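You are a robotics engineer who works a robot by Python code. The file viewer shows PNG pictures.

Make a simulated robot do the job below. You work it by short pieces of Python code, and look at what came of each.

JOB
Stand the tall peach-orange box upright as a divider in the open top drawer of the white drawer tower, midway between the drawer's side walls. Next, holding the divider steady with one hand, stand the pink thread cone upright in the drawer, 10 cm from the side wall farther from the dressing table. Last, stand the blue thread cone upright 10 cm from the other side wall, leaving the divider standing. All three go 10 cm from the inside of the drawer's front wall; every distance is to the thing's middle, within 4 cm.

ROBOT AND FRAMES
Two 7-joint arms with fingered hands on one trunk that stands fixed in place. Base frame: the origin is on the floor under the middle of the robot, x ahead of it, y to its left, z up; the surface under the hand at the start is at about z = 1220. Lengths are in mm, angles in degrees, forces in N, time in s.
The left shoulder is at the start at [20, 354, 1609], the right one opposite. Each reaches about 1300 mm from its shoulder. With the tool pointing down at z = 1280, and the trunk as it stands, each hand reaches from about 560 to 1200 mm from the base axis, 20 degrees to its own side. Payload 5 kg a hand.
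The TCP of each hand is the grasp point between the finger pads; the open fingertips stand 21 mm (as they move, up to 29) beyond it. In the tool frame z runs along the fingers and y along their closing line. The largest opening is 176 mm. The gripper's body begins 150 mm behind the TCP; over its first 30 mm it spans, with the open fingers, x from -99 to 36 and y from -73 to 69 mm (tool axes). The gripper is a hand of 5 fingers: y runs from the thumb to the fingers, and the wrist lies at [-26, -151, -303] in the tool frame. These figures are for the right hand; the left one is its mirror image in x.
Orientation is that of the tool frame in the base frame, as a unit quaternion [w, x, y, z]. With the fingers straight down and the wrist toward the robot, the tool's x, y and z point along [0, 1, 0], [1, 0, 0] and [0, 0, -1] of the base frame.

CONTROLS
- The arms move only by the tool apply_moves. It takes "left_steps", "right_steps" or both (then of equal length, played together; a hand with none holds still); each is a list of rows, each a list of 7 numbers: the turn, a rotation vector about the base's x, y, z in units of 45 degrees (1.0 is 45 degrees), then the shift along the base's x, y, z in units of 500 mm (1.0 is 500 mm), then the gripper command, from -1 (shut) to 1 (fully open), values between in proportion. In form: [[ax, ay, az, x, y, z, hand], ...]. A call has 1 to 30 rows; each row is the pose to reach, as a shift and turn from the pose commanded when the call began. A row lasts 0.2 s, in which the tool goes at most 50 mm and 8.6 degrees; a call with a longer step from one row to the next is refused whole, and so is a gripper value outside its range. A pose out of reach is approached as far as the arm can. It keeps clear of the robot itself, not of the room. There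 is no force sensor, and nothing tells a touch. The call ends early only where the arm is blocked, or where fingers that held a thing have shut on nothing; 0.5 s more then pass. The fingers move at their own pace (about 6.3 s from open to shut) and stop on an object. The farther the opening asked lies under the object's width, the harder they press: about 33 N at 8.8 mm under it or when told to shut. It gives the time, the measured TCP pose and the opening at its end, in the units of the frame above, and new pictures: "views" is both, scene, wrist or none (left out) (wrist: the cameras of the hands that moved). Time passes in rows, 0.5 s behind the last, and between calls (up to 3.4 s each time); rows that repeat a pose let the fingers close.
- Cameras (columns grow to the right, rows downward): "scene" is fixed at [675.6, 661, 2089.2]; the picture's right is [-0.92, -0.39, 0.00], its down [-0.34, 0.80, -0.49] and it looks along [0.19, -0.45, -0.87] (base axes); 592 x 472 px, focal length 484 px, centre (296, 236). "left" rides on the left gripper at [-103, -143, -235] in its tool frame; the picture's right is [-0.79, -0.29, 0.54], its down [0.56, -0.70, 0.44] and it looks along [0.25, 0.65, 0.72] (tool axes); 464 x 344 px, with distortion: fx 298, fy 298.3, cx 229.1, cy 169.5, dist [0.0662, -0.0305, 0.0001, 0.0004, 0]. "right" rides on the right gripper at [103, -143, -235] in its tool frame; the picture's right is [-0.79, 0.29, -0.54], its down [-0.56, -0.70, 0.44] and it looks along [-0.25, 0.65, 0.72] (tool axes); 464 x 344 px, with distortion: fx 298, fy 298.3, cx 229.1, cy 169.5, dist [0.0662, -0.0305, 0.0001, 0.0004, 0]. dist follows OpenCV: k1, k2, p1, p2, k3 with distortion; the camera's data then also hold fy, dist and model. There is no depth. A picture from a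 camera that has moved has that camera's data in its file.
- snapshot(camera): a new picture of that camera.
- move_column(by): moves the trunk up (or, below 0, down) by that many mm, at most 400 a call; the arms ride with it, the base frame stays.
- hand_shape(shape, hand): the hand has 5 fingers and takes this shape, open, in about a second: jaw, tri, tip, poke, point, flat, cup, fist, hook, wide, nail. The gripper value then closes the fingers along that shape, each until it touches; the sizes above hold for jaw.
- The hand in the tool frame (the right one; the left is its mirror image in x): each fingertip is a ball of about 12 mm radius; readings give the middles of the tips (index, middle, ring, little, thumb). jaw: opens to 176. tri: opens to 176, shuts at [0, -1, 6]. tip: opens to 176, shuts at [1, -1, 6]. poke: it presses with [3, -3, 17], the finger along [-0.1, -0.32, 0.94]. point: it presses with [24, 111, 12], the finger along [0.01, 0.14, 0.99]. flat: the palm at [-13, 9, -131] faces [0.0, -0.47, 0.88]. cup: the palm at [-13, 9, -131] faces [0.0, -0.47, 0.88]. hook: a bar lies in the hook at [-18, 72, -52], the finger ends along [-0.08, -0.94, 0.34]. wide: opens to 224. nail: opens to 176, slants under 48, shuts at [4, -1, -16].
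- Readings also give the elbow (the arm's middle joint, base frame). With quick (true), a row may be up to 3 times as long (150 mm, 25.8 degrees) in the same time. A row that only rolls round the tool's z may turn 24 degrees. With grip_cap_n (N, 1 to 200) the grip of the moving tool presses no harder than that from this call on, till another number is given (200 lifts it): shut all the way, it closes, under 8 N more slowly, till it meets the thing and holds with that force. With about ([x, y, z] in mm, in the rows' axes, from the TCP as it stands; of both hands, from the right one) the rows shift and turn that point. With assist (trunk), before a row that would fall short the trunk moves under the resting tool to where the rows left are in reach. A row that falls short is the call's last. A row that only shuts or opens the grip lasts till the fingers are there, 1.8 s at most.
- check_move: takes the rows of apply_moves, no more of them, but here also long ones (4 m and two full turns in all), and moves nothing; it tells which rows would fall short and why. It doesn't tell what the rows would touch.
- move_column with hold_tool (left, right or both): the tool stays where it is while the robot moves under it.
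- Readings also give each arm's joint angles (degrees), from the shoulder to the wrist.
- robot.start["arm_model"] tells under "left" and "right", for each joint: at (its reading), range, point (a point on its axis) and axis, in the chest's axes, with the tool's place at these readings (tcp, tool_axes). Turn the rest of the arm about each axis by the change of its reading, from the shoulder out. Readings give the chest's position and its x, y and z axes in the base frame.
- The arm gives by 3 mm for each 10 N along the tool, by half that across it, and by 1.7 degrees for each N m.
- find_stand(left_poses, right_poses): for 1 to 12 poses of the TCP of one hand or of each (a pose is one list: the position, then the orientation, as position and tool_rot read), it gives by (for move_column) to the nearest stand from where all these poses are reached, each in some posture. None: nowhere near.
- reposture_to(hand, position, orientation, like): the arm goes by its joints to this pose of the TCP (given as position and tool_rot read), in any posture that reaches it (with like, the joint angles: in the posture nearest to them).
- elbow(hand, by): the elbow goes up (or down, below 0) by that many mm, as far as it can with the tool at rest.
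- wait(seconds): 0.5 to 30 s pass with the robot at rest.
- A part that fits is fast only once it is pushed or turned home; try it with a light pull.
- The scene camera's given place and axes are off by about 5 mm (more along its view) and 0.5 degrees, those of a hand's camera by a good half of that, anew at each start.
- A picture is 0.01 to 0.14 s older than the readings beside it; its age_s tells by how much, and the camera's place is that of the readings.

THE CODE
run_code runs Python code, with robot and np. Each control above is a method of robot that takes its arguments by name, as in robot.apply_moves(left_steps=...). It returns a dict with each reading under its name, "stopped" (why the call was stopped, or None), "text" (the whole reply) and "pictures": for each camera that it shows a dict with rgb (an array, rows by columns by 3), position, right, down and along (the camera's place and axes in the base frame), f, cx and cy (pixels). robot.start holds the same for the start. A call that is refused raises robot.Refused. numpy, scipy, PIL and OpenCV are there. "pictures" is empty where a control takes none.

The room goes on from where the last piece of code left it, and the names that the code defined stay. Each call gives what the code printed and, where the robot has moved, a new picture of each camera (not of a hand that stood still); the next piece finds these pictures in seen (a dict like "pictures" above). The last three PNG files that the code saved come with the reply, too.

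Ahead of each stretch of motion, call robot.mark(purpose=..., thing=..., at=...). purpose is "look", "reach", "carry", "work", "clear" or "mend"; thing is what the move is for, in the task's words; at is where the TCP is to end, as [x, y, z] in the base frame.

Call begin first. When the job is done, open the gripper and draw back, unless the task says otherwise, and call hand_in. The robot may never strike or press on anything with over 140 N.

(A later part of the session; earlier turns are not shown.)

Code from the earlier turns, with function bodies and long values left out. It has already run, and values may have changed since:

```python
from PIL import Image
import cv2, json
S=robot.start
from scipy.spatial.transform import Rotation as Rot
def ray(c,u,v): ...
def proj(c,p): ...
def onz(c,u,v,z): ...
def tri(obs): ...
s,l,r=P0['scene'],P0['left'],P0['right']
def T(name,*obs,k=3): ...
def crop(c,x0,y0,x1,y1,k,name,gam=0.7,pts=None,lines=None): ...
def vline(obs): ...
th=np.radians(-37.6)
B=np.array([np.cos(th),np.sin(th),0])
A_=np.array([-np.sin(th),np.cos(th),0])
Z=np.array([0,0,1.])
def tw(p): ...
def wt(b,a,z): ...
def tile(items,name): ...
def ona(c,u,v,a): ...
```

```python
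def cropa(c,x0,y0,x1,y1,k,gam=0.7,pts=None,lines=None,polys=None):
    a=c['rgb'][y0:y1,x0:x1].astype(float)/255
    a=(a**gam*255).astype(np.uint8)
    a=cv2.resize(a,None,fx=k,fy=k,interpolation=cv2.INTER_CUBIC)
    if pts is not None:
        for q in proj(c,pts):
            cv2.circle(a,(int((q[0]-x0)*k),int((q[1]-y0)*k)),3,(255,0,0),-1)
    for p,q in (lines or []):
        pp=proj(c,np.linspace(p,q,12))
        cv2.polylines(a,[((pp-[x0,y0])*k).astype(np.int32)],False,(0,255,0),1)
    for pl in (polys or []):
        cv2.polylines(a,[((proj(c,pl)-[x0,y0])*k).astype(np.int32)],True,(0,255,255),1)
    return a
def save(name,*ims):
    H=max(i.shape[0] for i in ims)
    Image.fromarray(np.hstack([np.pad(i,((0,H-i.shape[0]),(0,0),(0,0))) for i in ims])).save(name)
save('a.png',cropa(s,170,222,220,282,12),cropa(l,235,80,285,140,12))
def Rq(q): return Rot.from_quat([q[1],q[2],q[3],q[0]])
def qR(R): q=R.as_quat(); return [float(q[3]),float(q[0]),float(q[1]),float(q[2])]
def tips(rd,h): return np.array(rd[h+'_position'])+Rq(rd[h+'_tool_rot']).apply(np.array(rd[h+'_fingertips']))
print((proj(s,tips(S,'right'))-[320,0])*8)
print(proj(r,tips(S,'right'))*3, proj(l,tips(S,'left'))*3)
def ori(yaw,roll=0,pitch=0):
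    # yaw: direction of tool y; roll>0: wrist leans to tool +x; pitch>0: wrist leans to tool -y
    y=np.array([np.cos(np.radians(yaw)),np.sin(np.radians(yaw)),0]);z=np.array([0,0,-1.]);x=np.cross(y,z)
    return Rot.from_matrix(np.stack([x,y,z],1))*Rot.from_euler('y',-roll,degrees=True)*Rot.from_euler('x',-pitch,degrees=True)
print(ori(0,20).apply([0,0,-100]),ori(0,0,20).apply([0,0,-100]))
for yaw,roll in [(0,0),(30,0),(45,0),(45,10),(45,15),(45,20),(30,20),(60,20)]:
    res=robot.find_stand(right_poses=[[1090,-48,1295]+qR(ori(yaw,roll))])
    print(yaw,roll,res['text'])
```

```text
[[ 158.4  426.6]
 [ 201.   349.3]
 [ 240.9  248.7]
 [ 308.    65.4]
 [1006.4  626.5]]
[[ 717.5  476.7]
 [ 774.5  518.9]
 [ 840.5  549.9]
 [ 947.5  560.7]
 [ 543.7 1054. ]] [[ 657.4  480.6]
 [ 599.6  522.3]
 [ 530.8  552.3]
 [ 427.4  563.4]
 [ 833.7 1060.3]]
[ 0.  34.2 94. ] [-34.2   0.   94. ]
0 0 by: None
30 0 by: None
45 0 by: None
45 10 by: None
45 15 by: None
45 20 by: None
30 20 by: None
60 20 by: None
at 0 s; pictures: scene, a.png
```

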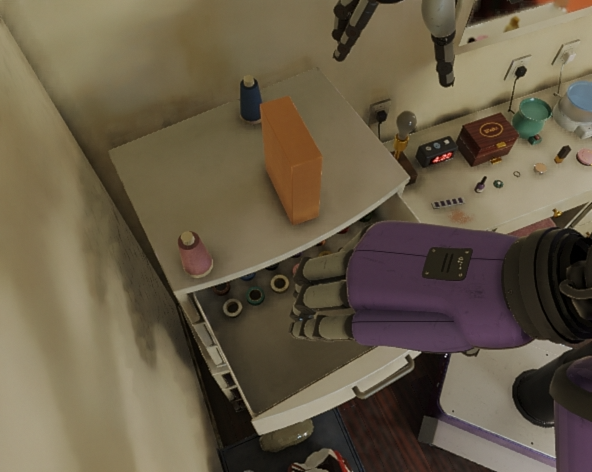

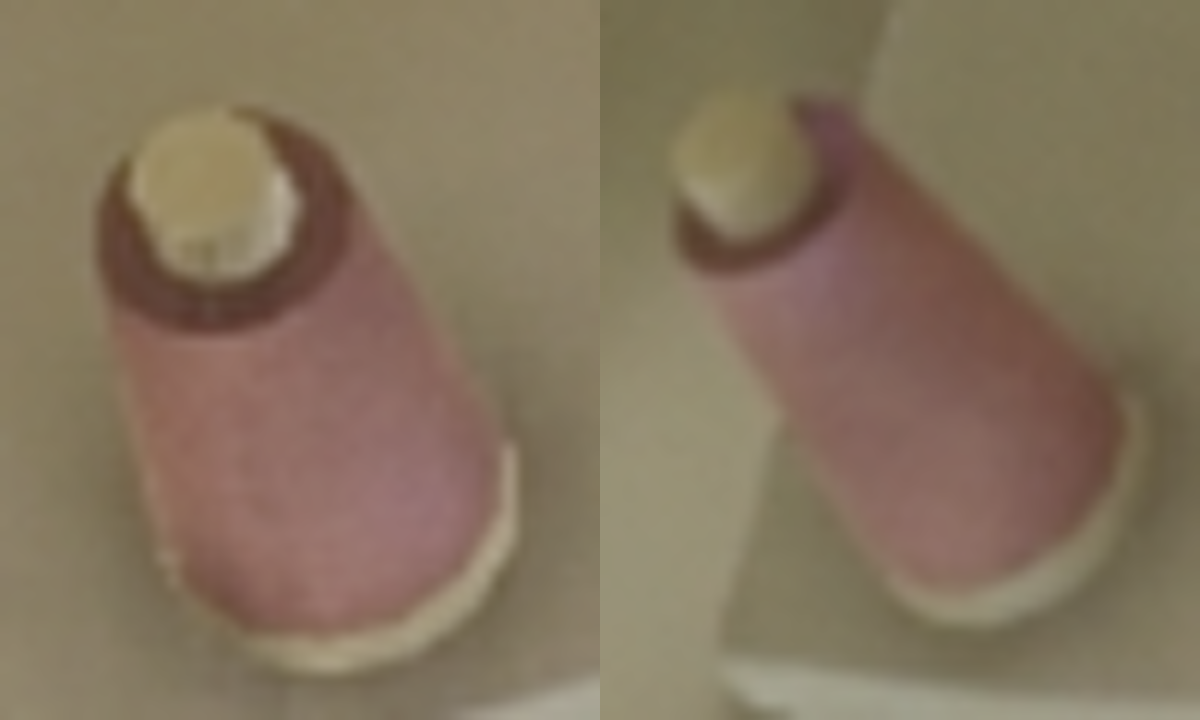

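```python
cur={h:(np.array(S[h+'_position'],float),Rq(S[h+'_tool_rot'])) for h in('left','right')}
def row(h,p,R,g):
    p0,R0=cur[h]
    return [float(v) for v in list((R*R0.inv()).as_rotvec(degrees=True)/45)+list((np.array(p)-p0)/500)+[g]]
for yaw,roll,pitch in [(0,0,0),(45,20,0),(45,30,0),(60,35,0),(0,0,15),(15,0,30)]:
    res=robot.check_move(right_steps=[row('right',[1090,-48,1295],ori(yaw,roll,pitch),0)])
    print(yaw,roll,pitch,res['text'])
print(res.keys())
print(robot.check_move(right_steps=[row('right',[905,130,1385],ori(45.8),0),row('right',[905,130,1460],ori(45.8),0),row('right',[715,312,1420],ori(52.4),0),row('right',[715,312,1190],ori(52.4),0)])['text'])
print(robot.check_move(left_steps=[row('left',[1021,348,1360],ori(-15,10),0),row('left',[1021,348,1290],ori(-15,10),0),row('left',[817,418,1320],ori(-45,10),0),row('left',[817,418,1100],ori(-45,10),0)])['text'])
```

```text
0 0 0 every row is in reach
right fingertips at the last pose, as now bent (base frame): [[1187.0, -38.0, 1291.0], [1187.0, -68.0, 1290.0], [1188.0, -97.0, 1297.0], [1185.0, -124.0, 1329.0], [986.0, -49.0, 1292.0]]
45 20 0 right hand would fall short: row 1 (row 1: joint 7 at its end (1 is at the shoulder); short by 48.0 mm and 7.0 degrees; another posture of the arm reaches the last pose; with assist the robot looks for a place from which the rows are in reach)
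right fingertips at the last pose, as now bent (base frame): [[1152.0, 28.0, 1287.0], [1172.0, 8.0, 1297.0], [1191.0, -9.0, 1313.0], [1199.0, -21.0, 1352.0], [1017.0, -121.0, 1292.0]]
45 30 0 right hand would fall short: row 1 (row 1: joint 7 at its end (1 is at the shoulder); short by 11.0 mm and 2.0 degrees; another posture of the arm reaches the last pose; with assist the robot looks for a place from which the rows are in reach)
right fingertips at the last pose, as now bent (base frame): [[1153.0, 27.0, 1286.0], [1172.0, 8.0, 1300.0], [1188.0, -7.0, 1321.0], [1191.0, -14.0, 1362.0], [1017.0, -121.0, 1293.0]]
60 35 0 right hand would fall short: row 1 (row 1: joint 7 at its end (1 is at the shoulder); short by 35.0 mm and 7.0 degrees; another posture of the arm reaches the last pose; with assist the robot looks for a place from which the rows are in reach)
right fingertips at the last pose, as now bent (base frame): [[1132.0, 41.0, 1285.0], [1154.0, 28.0, 1302.0], [1172.0, 19.0, 1324.0], [1174.0, 15.0, 1366.0], [1039.0, -137.0, 1293.0]]
0 0 15 every row is in reach
right fingertips at the last pose, as now bent (base frame): [[1185.0, -38.0, 1317.0], [1186.0, -68.0, 1316.0], [1185.0, -97.0, 1323.0], [1174.0, -124.0, 1353.0], [991.0, -49.0, 1266.0]]
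15 0 30 every row is in reach
right fingertips at the last pose, as now bent (base frame): [[1171.0, -15.0, 1341.0], [1179.0, -44.0, 1341.0], [1184.0, -72.0, 1347.0], [1173.0, -103.0, 1373.0], [1005.0, -71.0, 1242.0]]
dict_keys(['stopped', 'text', 'every row is in reach', 'right fingertips at the last pose, as now bent (base frame)', 'pictures'])
every row is in reach
right fingertips at the last pose, as now bent (base frame): [[765.0, 397.0, 1186.0], [788.0, 379.0, 1185.0], [812.0, 362.0, 1192.0], [832.0, 343.0, 1224.0], [651.0, 231.0, 1187.0]]
every row is in reach
left fingertips at the last pose, as now bent (base frame): [[877.0, 338.0, 1097.0], [898.0, 359.0, 1091.0], [919.0, 379.0, 1093.0], [940.0, 404.0, 1119.0], [743.0, 488.0, 1097.0]]
at 0 s; pictures: scene
```

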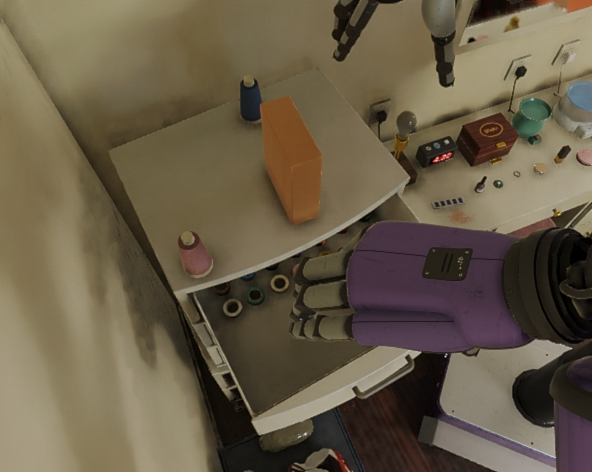

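```python
from scipy.optimize import least_squares
AM=S['arm_model'];CP=np.array(S['chest position']);CA=np.array(S['chest axes']).T
def fk(h,q,CP=CP,CA=CA):
    m=AM[h];R=np.eye(3);t=np.zeros(3);pts=[]
    for i in range(7):
        p=np.array(m['point'][i]);ax=np.array(m['axis'][i]);ax=ax/np.linalg.norm(ax)
        pts.append(R@p+t)
        Ri=Rot.from_rotvec(ax*np.radians(q[i]-m['at'][i])).as_matrix()
        t=t+R@(p-Ri@p);R=R@Ri
    tcp=R@np.array(m['tcp'])+t;Rt=R@np.array(m['tool_axes']).T
    return CP+CA@tcp,Rot.from_matrix(CA@Rt),np.array([CP+CA@p for p in pts])
for h in('left','right'):
    p,R,pts=fk(h,S[h+'_joint angles']);print(h,p,np.round(qR(R),3).tolist(),pts[[1,3,5]])
```

```text
left [ 628.3  408.6 1501.4] [0.003, 0.707, 0.707, 0.005] [[  20.9  354.1 1609.1]
 [ 290.   771.4 1545.4]
 [ 473.9  433.8 1802.3]]
right [ 770.   -69.7 1475.5] [0.005, 0.707, 0.707, 0.005] [[  20.7 -354.1 1609.1]
 [ 490.9 -521.7 1645.9]
 [ 615.1  -95.9 1776.1]]
at 0 s; pictures: none, as the robot has not moved
```

```python
OFF={}
for h in('left','right'):
    p,R,pts=fk(h,S[h+'_joint angles']);OFF[h]=(R.inv().apply(np.array(S[h+'_position'])-p),R.inv()*Rq(S[h+'_tool_rot']))
def fk2(h,q):
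    p,R,pts=fk(h,q);return p+R.apply(OFF[h][0]),R*OFF[h][1],pts
def jac(h,q):
    p,R,_=fk2(h,q);J=np.zeros((6,7))
    for i in range(7):
        d=np.array(q,float);d[i]+=0.01;p2,R2,_=fk2(h,d)
        J[:3,i]=(p2-p)/0.01;J[3:,i]=(R2*R.inv()).as_rotvec()*300/0.01
    return p,R,J
def track(h,q,p1,R1,n=12):
    q=np.array(q,float);p0,R0,_=fk2(h,q);rv=(R1*R0.inv()).as_rotvec();rg=np.array(AM[h]['range'])
    for t in list(np.linspace(0,1,n+1)[1:])+[1]*3:
        pt=p0+(np.array(p1)-p0)*t;Rt=Rot.from_rotvec(rv*t)*R0
        for it in range(2):
            p,R,J=jac(h,q);e=np.r_[pt-p,(Rt*R.inv()).as_rotvec()*300]
            q=np.clip(q+J.T@np.linalg.solve(J@J.T+0.05*np.eye(6),e),rg[:,0],rg[:,1])
    p,R,pts=fk2(h,q)
    return q,np.linalg.norm(p-p1),pts
q=S['right_joint angles']
for p,R in [([905,130,1385],ori(45.8)),([715,312,1420],ori(52.4)),([715,312,1190],ori(52.4)),([715,312,1350],ori(52.4))]:
    q,e,pts=track('right',q,p,R);print(p,q,round(e,1),pts[3],pts[5],np.linalg.norm(pts[5]-pts[1]).round())
for yaw,roll,pitch in [(0,0,0),(15,10,0),(15,10,8),(25,15,5),(30,20,0),(30,15,8),(45,20,0),(45,25,5),(20,0,10),(30,10,10)]:
    q2,e,pts=track('right',q,[1090,-48,1295],ori(yaw,roll,pitch));print(yaw,roll,pitch,q2,round(e,1),pts[3],pts[5],np.linalg.norm(pts[5]-pts[1]).round())
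q=S['left_joint angles']
for p,R in [([1021,348,1290],ori(-15,10)),([817,418,1320],ori(-45,10)),([817,418,1100],ori(-45,10))]:
    q,e,pts=track('left',q,p,R);print(p,q,round(e,1),pts[3],pts[5],np.linalg.norm(pts[5]-pts[1]).round())
```

```text
[905, 130, 1385] [  87.2    5.6  -73.    63.3 -107.    66.4 -169. ] 0.0 [ 520.9 -367.7 1595.4] [ 801.6  -15.  1697.4] 856.0
[715, 312, 1420] [  90.1   -4.8  -75.1   75.7 -111.    70.8 -151.5] 0.0 [ 515.2 -277.5 1619.6] [ 628.9  156.1 1732.4] 803.0
[715, 312, 1190] [  76.3   -3.3  -85.2   76.2 -123.    58.6 -148.7] 0.0 [ 503.6 -288.7 1494.7] [ 628.9  156.1 1502.4] 801.0
[715, 312, 1350] [  85.9   -3.9  -78.3   77.4 -114.7   67.3 -150.1] 0.0 [ 515.6 -284.5 1580.8] [ 628.9  156.1 1662.4] 796.0
0 0 0 [  86.5   -0.5  -79.1   35.9 -124.4   63.3 -139.2] 0.0 [ 519.1 -314.2 1585.8] [ 914.   -74.9 1607.4] 936.0
15 10 0 [  87.3   -1.2  -81.5   35.3 -121.9   60.9 -156.7] 0.0 [ 518.8 -307.9 1591. ] [ 912.8  -66.7 1607.4] 937.0
15 10 8 [  84.8    6.9  -82.5   51.8 -131.1   57.3 -145.5] 0.0 [ 519.  -378.3 1568.3] [ 873.7  -82.2 1580.2] 896.0
25 15 5 [  85.6    6.1  -82.7   48.8 -125.4   55.6 -160.3] 0.0 [ 519.8 -370.8 1575.1] [ 885.   -87.8 1587.8] 905.0
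30 20 0 [  87.2    1.8  -84.2   42.1 -122.2   57.7 -169.5] 0.0 [ 520.4 -333.5 1587.9] [ 896.8  -65.4 1597.8] 922.0
30 15 8 [  84.1    9.9  -81.5   53.7 -124.8   51.1 -164.4] 0.0 [ 516.6 -404.  1562.9] [ 877.5 -115.5 1577.1] 890.0
45 20 0 [  90.7    5.5  -93.6   43.  -101.5   48.1 -172. ] 16.8 [ 521.1 -365.4 1612.5] [ 909.  -114.4 1599.2] 920.0
45 25 5 [  90.2   10.7  -95.4   54.6 -112.4   42.8 -172. ] 7.0 [ 518.  -411.  1607.1] [ 875.6 -119.9 1574.8] 887.0
20 0 10 [  81.5   11.9  -76.4   54.  -123.3   50.3 -152.9] 0.0 [ 512.3 -422.7 1544.4] [ 885.3 -151.1 1572.1] 889.0
30 10 10 [  82.5   11.8  -78.8   54.4 -121.9   48.6 -165.6] 0.0 [ 513.4 -421.1 1551.7] [ 882.1 -143.1 1572.6] 888.0
[1021, 348, 1290] [ 68.9  31.3 -47.4  62.6  63.8 -68.7   7.8] 0.0 [ 441.   590.1 1473.3] [ 871.4  470.  1591.6] 859.0
[817, 418, 1320] [ 59.6  49.2 -39.3  83.1  88.5 -80.6 -18.6] 0.0 [ 332.   716.6 1459.5] [ 748.5  598.5 1621.6] 768.0
[817, 418, 1100] [ 45.7  46.6 -41.3  77.5  85.8 -66.5 -29.3] 0.0 [ 298.3  700.3 1377.2] [ 748.5  598.5 1401.6] 795.0
at 0 s; pictures: none, as the robot has not moved
```

```python
def ontool(c,u,v,h,rd,axis,val):
    o,d=ray(c,u,v);R=Rq(rd[h+'_tool_rot']).inv();o=R.apply(o-np.array(rd[h+'_position']));d=R.apply(d)
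    return o+d*(val-o[axis])/d[axis]
for n,u,v,x in [('itip',158,440,11),('idip',185,390,11),('ipip',250,258,11),('mpip',165,90,-19),('mdip',145,275,-19),('ttip',1005,640,0),('tip',995,545,0),('tmcp',975,300,0),('tthenar',950,50,0)]:
    print(n,ontool(s,320+u/8,(v-13)/8,'right',S,0,x))
pl=lambda P: np.array(S['left_position'])+Rq(S['left_tool_rot']).apply(np.array(P,float))
pts=pl([[-11,100,7],[19,100,7],[49,101,0],[75,98,-32],[0,-101,5],[-11,50,-125],[19,55,-125],[48,50,-128],[75,42,-135],[26,-141,-270],[26,-176,-312],[26,-75,-190]])
save('a.png',cropa(s,280,200,592,472,4,pts=pts))
```

```text
itip [11.  99.9  6.4]
idip [11.  94.5 -9.6]
ipip [ 11.   82.6 -49.2]
mpip [-19.  115.1 -61.9]
mdip [-19.  115.9 -12.7]
ttip [   0.  -101.2    4.3]
tip [  0.  -92.2 -19.9]
tmcp [  0.  -72.1 -78.1]
tthenar [   0.   -52.8 -130.9]
at 0 s; pictures: a.png
```

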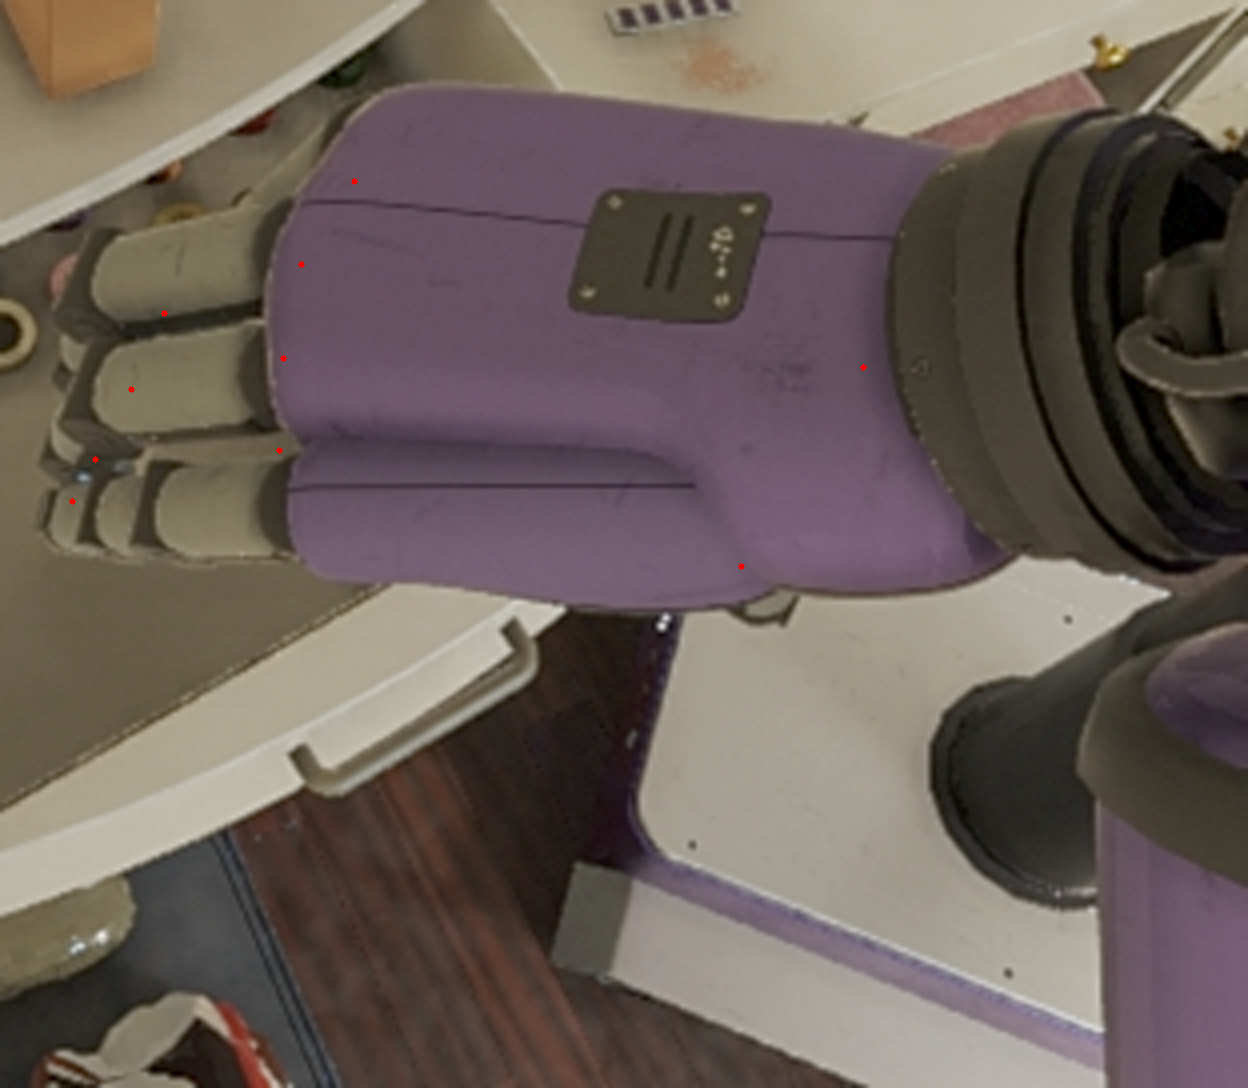

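```python
def hand_sph(h,w,wfree=None):
    wfree=w if wfree is None else wfree
    out=[]
    def cap(p,q,r1,r2=None,n=None):
        p=np.array(p,float);q=np.array(q,float);r2=r1 if r2 is None else r2
        n=n or max(2,int(np.linalg.norm(q-p)/12)+1)
        for t in np.linspace(0,1,n): out.append(list(p+(q-p)*t)+[r1+(r2-r1)*t])
    def fing(m,t,L1,L2):
        m=np.array(m,float);t=np.array(t,float);d=np.linalg.norm(t-m);u=(t-m)/d
        a=(L1**2-L2**2+d*d)/(2*d);hh=np.sqrt(max(L1**2-a*a,0));n=np.array([0,u[2],-u[1]])
        pip=m+a*u+hh*n;dip=pip+(t-pip)*0.68+n*hh*0.2
        cap(m,pip,14,13);cap(pip,dip,13,12);cap(dip,t,12)
    y=w/2+12;yf=wfree/2+12
    fing([13,55,-112],[11,y,7],69,59);fing([-19,62,-114],[-19,y,7],74,70)
    fing([-50,60,-120],[-48,yf,0],74,70);fing([-80,50,-122],[-75,yf+3,-23],58,55)
    cap([0,-45,-150],[0,-45+(45-y)*.3,-105],32,27);cap([0,-45+(45-y)*.3,-105],[0,-45+(45-y)*.48,-78],27,16);cap([0,-45+(45-y)*.48,-78],[0,-y-1,5],15,12)
    for x in(15,-15,-45,-76): cap([x,47,-128],[x*.9,-62,-192],25,30)
    cap([-26,-95,-215],[-26,-176,-312],50,60)
    cap([103,-143,-235],[20,-130,-250],28,15)
    o=np.array(out)
    if h=='left': o[:,0]*=-1
    return o
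def place(sp,p,R): return np.c_[np.array(p)+R.apply(sp[:,:3]),sp[:,3]]
def dbox(sp,c,half,ang):
    q=Rot.from_euler('z',-ang,degrees=True).apply(sp[:,:3]-np.array(c));d=np.abs(q)-half
    return (np.linalg.norm(np.maximum(d,0),axis=1)+np.minimum(d.max(1),0)-sp[:,3]).min()
def dss(a,b): return (np.linalg.norm(a[:,None,:3]-b[None,:,:3],axis=2)-a[:,None,3]-b[None,:,3]).min()
FL=1025
def env(sp):
    return dict(far=dbox(sp,wt(430,934,1100),[145,4,82],-37.6),near=dbox(sp,wt(430,434,1100),[145,4,82],-37.6),
      front=dbox(sp,wt(272,684,1100),[20,255,82],-37.6),top=dbox(sp,wt(745,684,1205),[211,277,15],-37.6),
      wallS=(1160-sp[:,:2]@[.712,.702]-sp[:,3]).min(),wallB=(939-sp[:,:2]@[.702,-.712]-sp[:,3]).min())
rh=place(hand_sph('right',57),wt(384,680,FL+162),ori(52.4))
sl=hand_sph('left',64)
res=[]
for yaw in range(-100,1,10):
  for roll in(-10,-5,0,5,10,15,20):
    best=None
    for da in(-10,-5,0,5,10):
      for db in(-8,0,8):
        sp=place(sl,wt(392+db,830+da,FL+82),ori(yaw,roll));e=env(sp);e['rh']=dss(sp,rh);e['box']=dbox(sp,wt(392,680,FL+100),[79,29,100],-37.6)
        m=min(e.values())
        if best is None or m>best[0]: best=(m,yaw,roll,da,db,{k:round(v) for k,v in e.items()})
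    res.append(best)
res.sort(key=lambda t:-t[0])
for t in res[:25]: print(round(t[0]),*t[1:])
```

```text
19 -60 10 5 8 {'far': 19, 'near': 353, 'front': 52, 'top': 25, 'wallS': 97, 'wallB': 541, 'rh': 20, 'box': 82}
17 -70 15 5 0 {'far': 17, 'near': 346, 'front': 49, 'top': 20, 'wallS': 50, 'wallB': 544, 'rh': 20, 'box': 75}
16 -70 10 10 8 {'far': 25, 'near': 347, 'front': 58, 'top': 17, 'wallS': 68, 'wallB': 538, 'rh': 16, 'box': 76}
16 -80 15 10 -8 {'far': 21, 'near': 341, 'front': 46, 'top': 18, 'wallS': 29, 'wallB': 545, 'rh': 16, 'box': 70}
16 -60 15 -10 8 {'far': 16, 'near': 340, 'front': 54, 'top': 25, 'wallS': 87, 'wallB': 538, 'rh': 16, 'box': 69}
14 -70 20 -10 0 {'far': 14, 'near': 333, 'front': 49, 'top': 16, 'wallS': 42, 'wallB': 540, 'rh': 16, 'box': 62}
14 -50 10 -5 0 {'far': 14, 'near': 353, 'front': 40, 'top': 40, 'wallS': 136, 'wallB': 555, 'rh': 17, 'box': 82}
14 -50 5 5 0 {'far': 14, 'near': 361, 'front': 38, 'top': 40, 'wallS': 153, 'wallB': 557, 'rh': 16, 'box': 88}
14 -60 5 10 8 {'far': 23, 'near': 354, 'front': 49, 'top': 25, 'wallS': 118, 'wallB': 543, 'rh': 14, 'box': 83}
13 -80 20 0 -8 {'far': 17, 'near': 334, 'front': 46, 'top': 13, 'wallS': 18, 'wallB': 541, 'rh': 15, 'box': 63}
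10 -50 0 10 8 {'far': 15, 'near': 344, 'front': 44, 'top': 31, 'wallS': 170, 'wallB': 550, 'rh': 10, 'box': 82}
10 -40 5 -5 0 {'far': 10, 'near': 328, 'front': 36, 'top': 46, 'wallS': 174, 'wallB': 562, 'rh': 14, 'box': 86}
9 -80 10 10 -8 {'far': 27, 'near': 338, 'front': 46, 'top': 25, 'wallS': 50, 'wallB': 547, 'rh': 9, 'box': 67}
9 -90 15 10 -8 {'far': 19, 'near': 332, 'front': 52, 'top': 12, 'wallS': 17, 'wallB': 539, 'rh': 9, 'box': 61}
8 -50 15 -10 0 {'far': 8, 'near': 348, 'front': 41, 'top': 41, 'wallS': 115, 'wallB': 554, 'rh': 23, 'box': 77}
8 -40 0 5 0 {'far': 8, 'near': 314, 'front': 36, 'top': 45, 'wallS': 175, 'wallB': 563, 'rh': 13, 'box': 85}
7 -70 5 10 -8 {'far': 37, 'near': 344, 'front': 39, 'top': 33, 'wallS': 94, 'wallB': 555, 'rh': 7, 'box': 73}
6 -40 -5 10 -8 {'far': 7, 'near': 298, 'front': 28, 'top': 51, 'wallS': 182, 'wallB': 571, 'rh': 6, 'box': 78}
6 -40 10 -10 0 {'far': 6, 'near': 345, 'front': 36, 'top': 48, 'wallS': 168, 'wallB': 562, 'rh': 20, 'box': 85}
5 -30 0 -5 0 {'far': 5, 'near': 283, 'front': 36, 'top': 52, 'wallS': 179, 'wallB': 568, 'rh': 9, 'box': 81}
5 -90 20 0 -8 {'far': 22, 'near': 325, 'front': 51, 'top': 5, 'wallS': 9, 'wallB': 532, 'rh': 6, 'box': 54}
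4 -90 10 10 -8 {'far': 25, 'near': 330, 'front': 52, 'top': 19, 'wallS': 35, 'wallB': 544, 'rh': 4, 'box': 59}
4 -60 0 10 -8 {'far': 27, 'near': 349, 'front': 32, 'top': 39, 'wallS': 146, 'wallB': 560, 'rh': 4, 'box': 75}
4 -60 20 -10 0 {'far': 4, 'near': 341, 'front': 46, 'top': 30, 'wallS': 63, 'wallB': 546, 'rh': 25, 'box': 70}
3 -30 5 -10 0 {'far': 3, 'near': 301, 'front': 35, 'top': 53, 'wallS': 173, 'wallB': 568, 'rh': 16, 'box': 87}
at 0 s; pictures: none, as the robot has not moved
```

```python
def circ(x,y,z,rr): t=np.linspace(0,2*np.pi,40);return np.c_[x+rr*np.cos(t),y+rr*np.sin(t),np.full(40,z)]
def cone(x,y,z): return [circ(x,y,z,28),circ(x,y,z+8,26),circ(x,y,z+98,18.5),circ(x,y,z+110,10.5)]
def boxl(x,y,z,ang,L=158,W=57,H=199):
    R=Rot.from_euler('z',ang,degrees=True);c=[np.array([x,y,z])+R.apply([i*L/2,j*W/2,0]) for i,j in[(-1,-1),(1,-1),(1,1),(-1,1)]]
    return [(c[i],c[(i+1)%4]) for i in range(4)]+[(c[i]+H*Z,c[(i+1)%4]+H*Z) for i in range(4)]+[(c[i],c[i]+H*Z) for i in range(4)]
pk=cone(1021,348,1218);bl=cone(1090,-48,1220)
save('a.png',cropa(s,170,222,220,282,8,polys=pk),cropa(l,235,80,285,140,8,polys=pk),cropa(s,225,70,275,130,8,polys=bl),cropa(r,185,102,235,162,8,polys=bl))
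bx=boxl(917.6,118,1221,-44.2)
save('b.png',cropa(s,250,85,335,235,4,lines=bx),cropa(l,325,0,425,130,4,lines=bx),cropa(r,5,30,190,185,4,lines=bx))
for yaw in(-10,-20,-30,-40):
    sp=place(hand_sph('left',80),[1021,348,1395],ori(yaw,10));e=env(sp)
    d=[round(dss(sp,place(hand_sph('right',57),p,ori(50)))) for p in np.linspace([912,124,1410],[719,304,1410],5)]
    print(yaw,round(e['wallS']),d,round(dss(sp,place(hand_sph('right',110),[912,124,1480],ori(46)))))
```

```text
-10 57 [136, 92, 71, 69, 72] 110
-20 56 [149, 112, 84, 79, 78] 131
-30 58 [137, 133, 102, 93, 90] 123
-40 63 [125, 125, 122, 110, 108] 115
at 0 s; pictures: a.png, b.png
```

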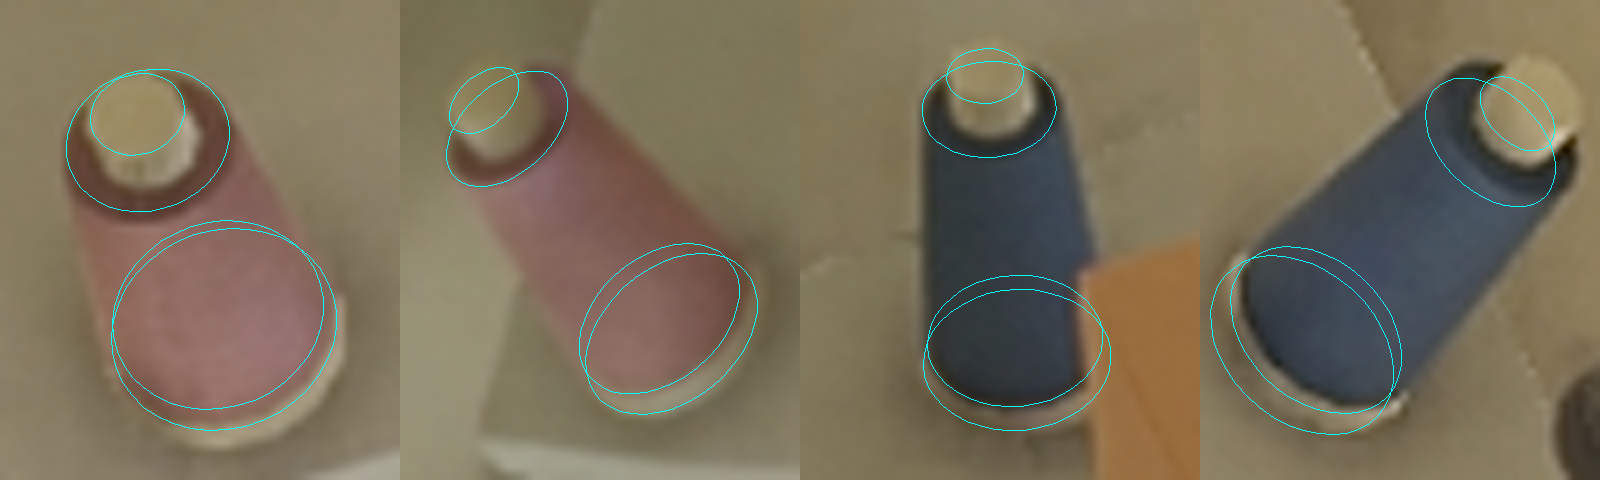

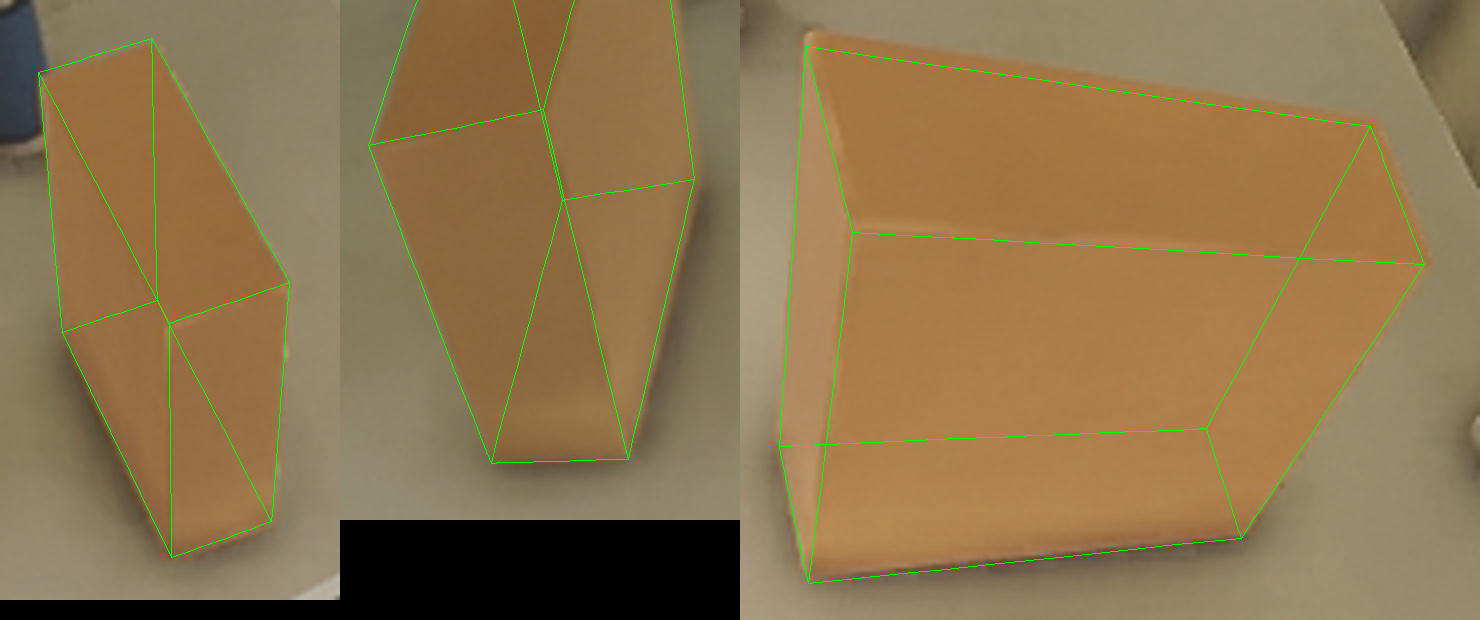

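```python
from scipy.spatial.transform import Slerp
from scipy.ndimage import gaussian_filter1d
gw=lambda w: float(np.clip(2*w/176-1,-1,1))
grip={'left':1.0,'right':1.0}
def path(h,wps,n,smooth=20):
    """wps: list of (p,R); corners rounded, eased timing. returns list of (p,R)"""
    P=np.array([cur[h][0]]+[np.array(w[0],float) for w in wps]);R0=cur[h][1]
    V=np.array([np.zeros(3)]+[(w[1]*R0.inv()).as_rotvec(degrees=True) for w in wps])
    d=np.r_[0,np.cumsum(np.maximum(np.linalg.norm(np.diff(P,axis=0),axis=1),np.linalg.norm(np.diff(V,axis=0),axis=1)*5)+1e-3)]
    m=max(int(d[-1]),10);ss=np.linspace(0,d[-1],m+1);X=np.stack([np.interp(ss,d,c) for c in np.c_[P,V].T],1)
    if len(wps)>1 and smooth:
        k=min(4*smooth,m);Xp=np.pad(X,((k,k),(0,0)),mode='reflect',reflect_type='odd');X=gaussian_filter1d(Xp,smooth,axis=0)[k:-k]
    t=np.linspace(0,1,n+1)[1:];u=(1-np.cos(np.pi*t))/2*d[-1]
    Y=np.stack([np.interp(u,ss,c) for c in X.T],1);Y[-1]=np.r_[P[-1],V[-1]]
    return [(y[:3],Rot.from_rotvec(y[3:],degrees=True)*R0) for y in Y]
log=[]
def go(left=None,right=None,gl=None,gr=None,check=False,views='both',**kw):
    args={};G={}
    for h,pp,g in(('left',left,gl),('right',right,gr)):
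        if pp is None: continue
        g=grip[h] if g is None else g
        gs=list(g) if hasattr(g,'__len__') else [g]*len(pp);G[h]=gs[-1]
        args[h+'_steps']=[row(h,p,R,gg) for (p,R),gg in zip(pp,gs)]
    if check:
        t=robot.check_move(**args)['text'];print(t.split('\n')[0]);return t.startswith('every row')
    res=robot.apply_moves(**args,views=views,**kw);log.append(res)
    for h,pp in(('left',left),('right',right)):
        if pp is None: continue
        cur[h]=(np.array(pp[-1][0],float),pp[-1][1]);grip[h]=G[h]
        print(h,'pos',res[h+'_position'],'err',np.array(res[h+'_position'])-cur[h][0],'rot err',(Rq(res[h+'_tool_rot'])*cur[h][1].inv()).as_rotvec(degrees=True),'w',res[h+'_gripper_width'])
        print('   tips',np.array(res[h+'_fingertips']).tolist(),'\n   q',res[h+'_joint angles'],'elbow',res[h+'_elbow'])
    print('stopped',res['stopped'],'t',res['time'],'chest',res['chest position'])
    return res
RB=ori(45.8,2);boxc=np.array([917.6,118,0]);pB=boxc+6*ori(45.8).apply([1,0,0])
RP=ori(-40,10)
pr=path('right',[([pB[0],pB[1],1475],RB)],16)
pl_=path('left',[([850,385,1470],ori(-22,5)),([1018,345,1390],RP)],16,smooth=40)
if go(pl_,pr,gw(85),gw(105),check=True):
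    robot.mark(purpose='reach',thing='tall peach-orange box',at=[float(pB[0]),float(pB[1]),1374.])
    r1=go(pl_,pr,gw(85),gw(105))
```

```text
every row is in reach
left pos [1015.7, 346.7, 1391.5] err [-2.3  1.7  1.5] rot err [-0.2  0.6  0.1] w 85.0
   tips [[-10.5, 54.3, 7.4], [19.3, 54.9, 7.2], [48.3, 56.1, -0.4], [73.4, 59.4, -21.9], [0.1, -55.7, 4.9]] 
   q [81.4, 23.4, -43.6, 41.1, 77.0, -81.8, -26.6] elbow [487.5, 526.6, 1562.5]
right pos [908.6, 123.1, 1477.3] err [-4.7  0.9  2.3] rot err [ 0.   0.1 -0. ] w 104.9
   tips [[10.0, 63.6, 6.4], [-18.9, 65.3, 7.4], [-47.2, 66.2, -0.1], [-73.8, 70.2, -22.1], [-0.4, -66.2, 4.9]] 
   q [103.2, 4.4, -89.4, 60.0, -89.0, 61.5, -168.2] elbow [506.7, -355.4, 1724.1]
stopped None t 4.6 chest [24.0, 0.5, 1608.3]
at 5 s; pictures: scene, right, left
```

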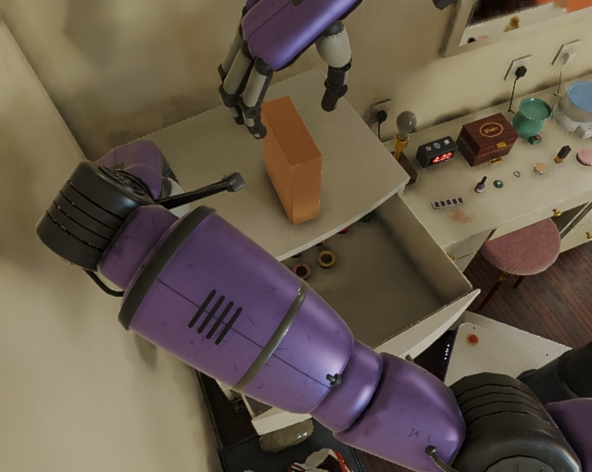

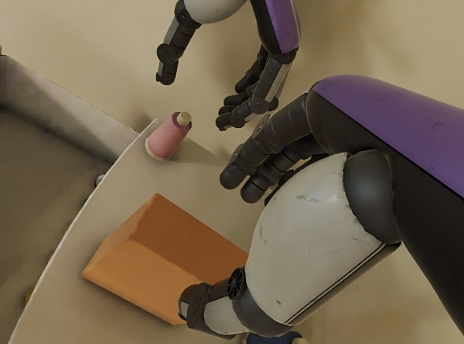

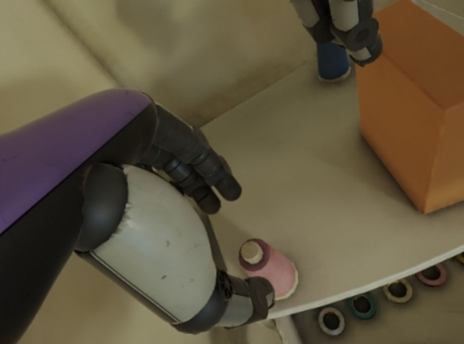

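```python
P1=dict(seen);s1,l1,r1c=P1['scene'],P1['left'],P1['right']
def drawer(FL=1025,a0=438,a1=930,b0=292,zt=1180):
    L=[]
    for z in(FL,zt):
        L+=[(wt(b0,a0,z),wt(b0,a1,z)),(wt(b0,a0,z),wt(600,a0,z)),(wt(b0,a1,z),wt(600,a1,z))]
    return L+[(wt(b0,a,FL),wt(b0,a,zt)) for a in(a0,a1)]
save('a.png',cropa(s1,280,160,500,400,6))
save('b.png',cropa(r1c,0,0,464,344,3,lines=bx+drawer()[2:6:3],polys=pk,pts=tips(r1,'left')))
save('c.png',cropa(l1,0,0,464,344,3,lines=bx,polys=pk+bl,pts=tips(r1,'right')))
for h in('left','right'):
    p,R,pts=fk2(h,r1[h+'_joint angles']);print(h,p,r1[h+'_position'],pts[3],pts[5],proj(s1,pts[5]), fk(h,r1[h+'_joint angles'])[0])
print(r1['chest axes'],l1['position'],r1c['position'])
```

```text
left [1011.8  330.6 1396.7] [1015.7, 346.7, 1391.5] [ 487.9  529.  1565.3] [ 929.3  502.1 1700.1] [[115.3 209.5]] [ 996.1  344.8 1407.1]
right [ 903.3  137.  1479.8] [908.6, 123.1, 1477.3] [ 508.  -355.9 1723.6] [ 790.2    3.3 1793.9] [[ 423.5 -121.9]] [ 888.   122.4 1491.8]
[[0.9999, -0.0002, -0.0148], [0.0002, 1.0, -0.0004], [0.0148, 0.0004, 0.9999]] [ 869.7  390.5 1641.8] [ 730.4   99.2 1708.4]
at 5 s; pictures: a.png, b.png, c.png
```

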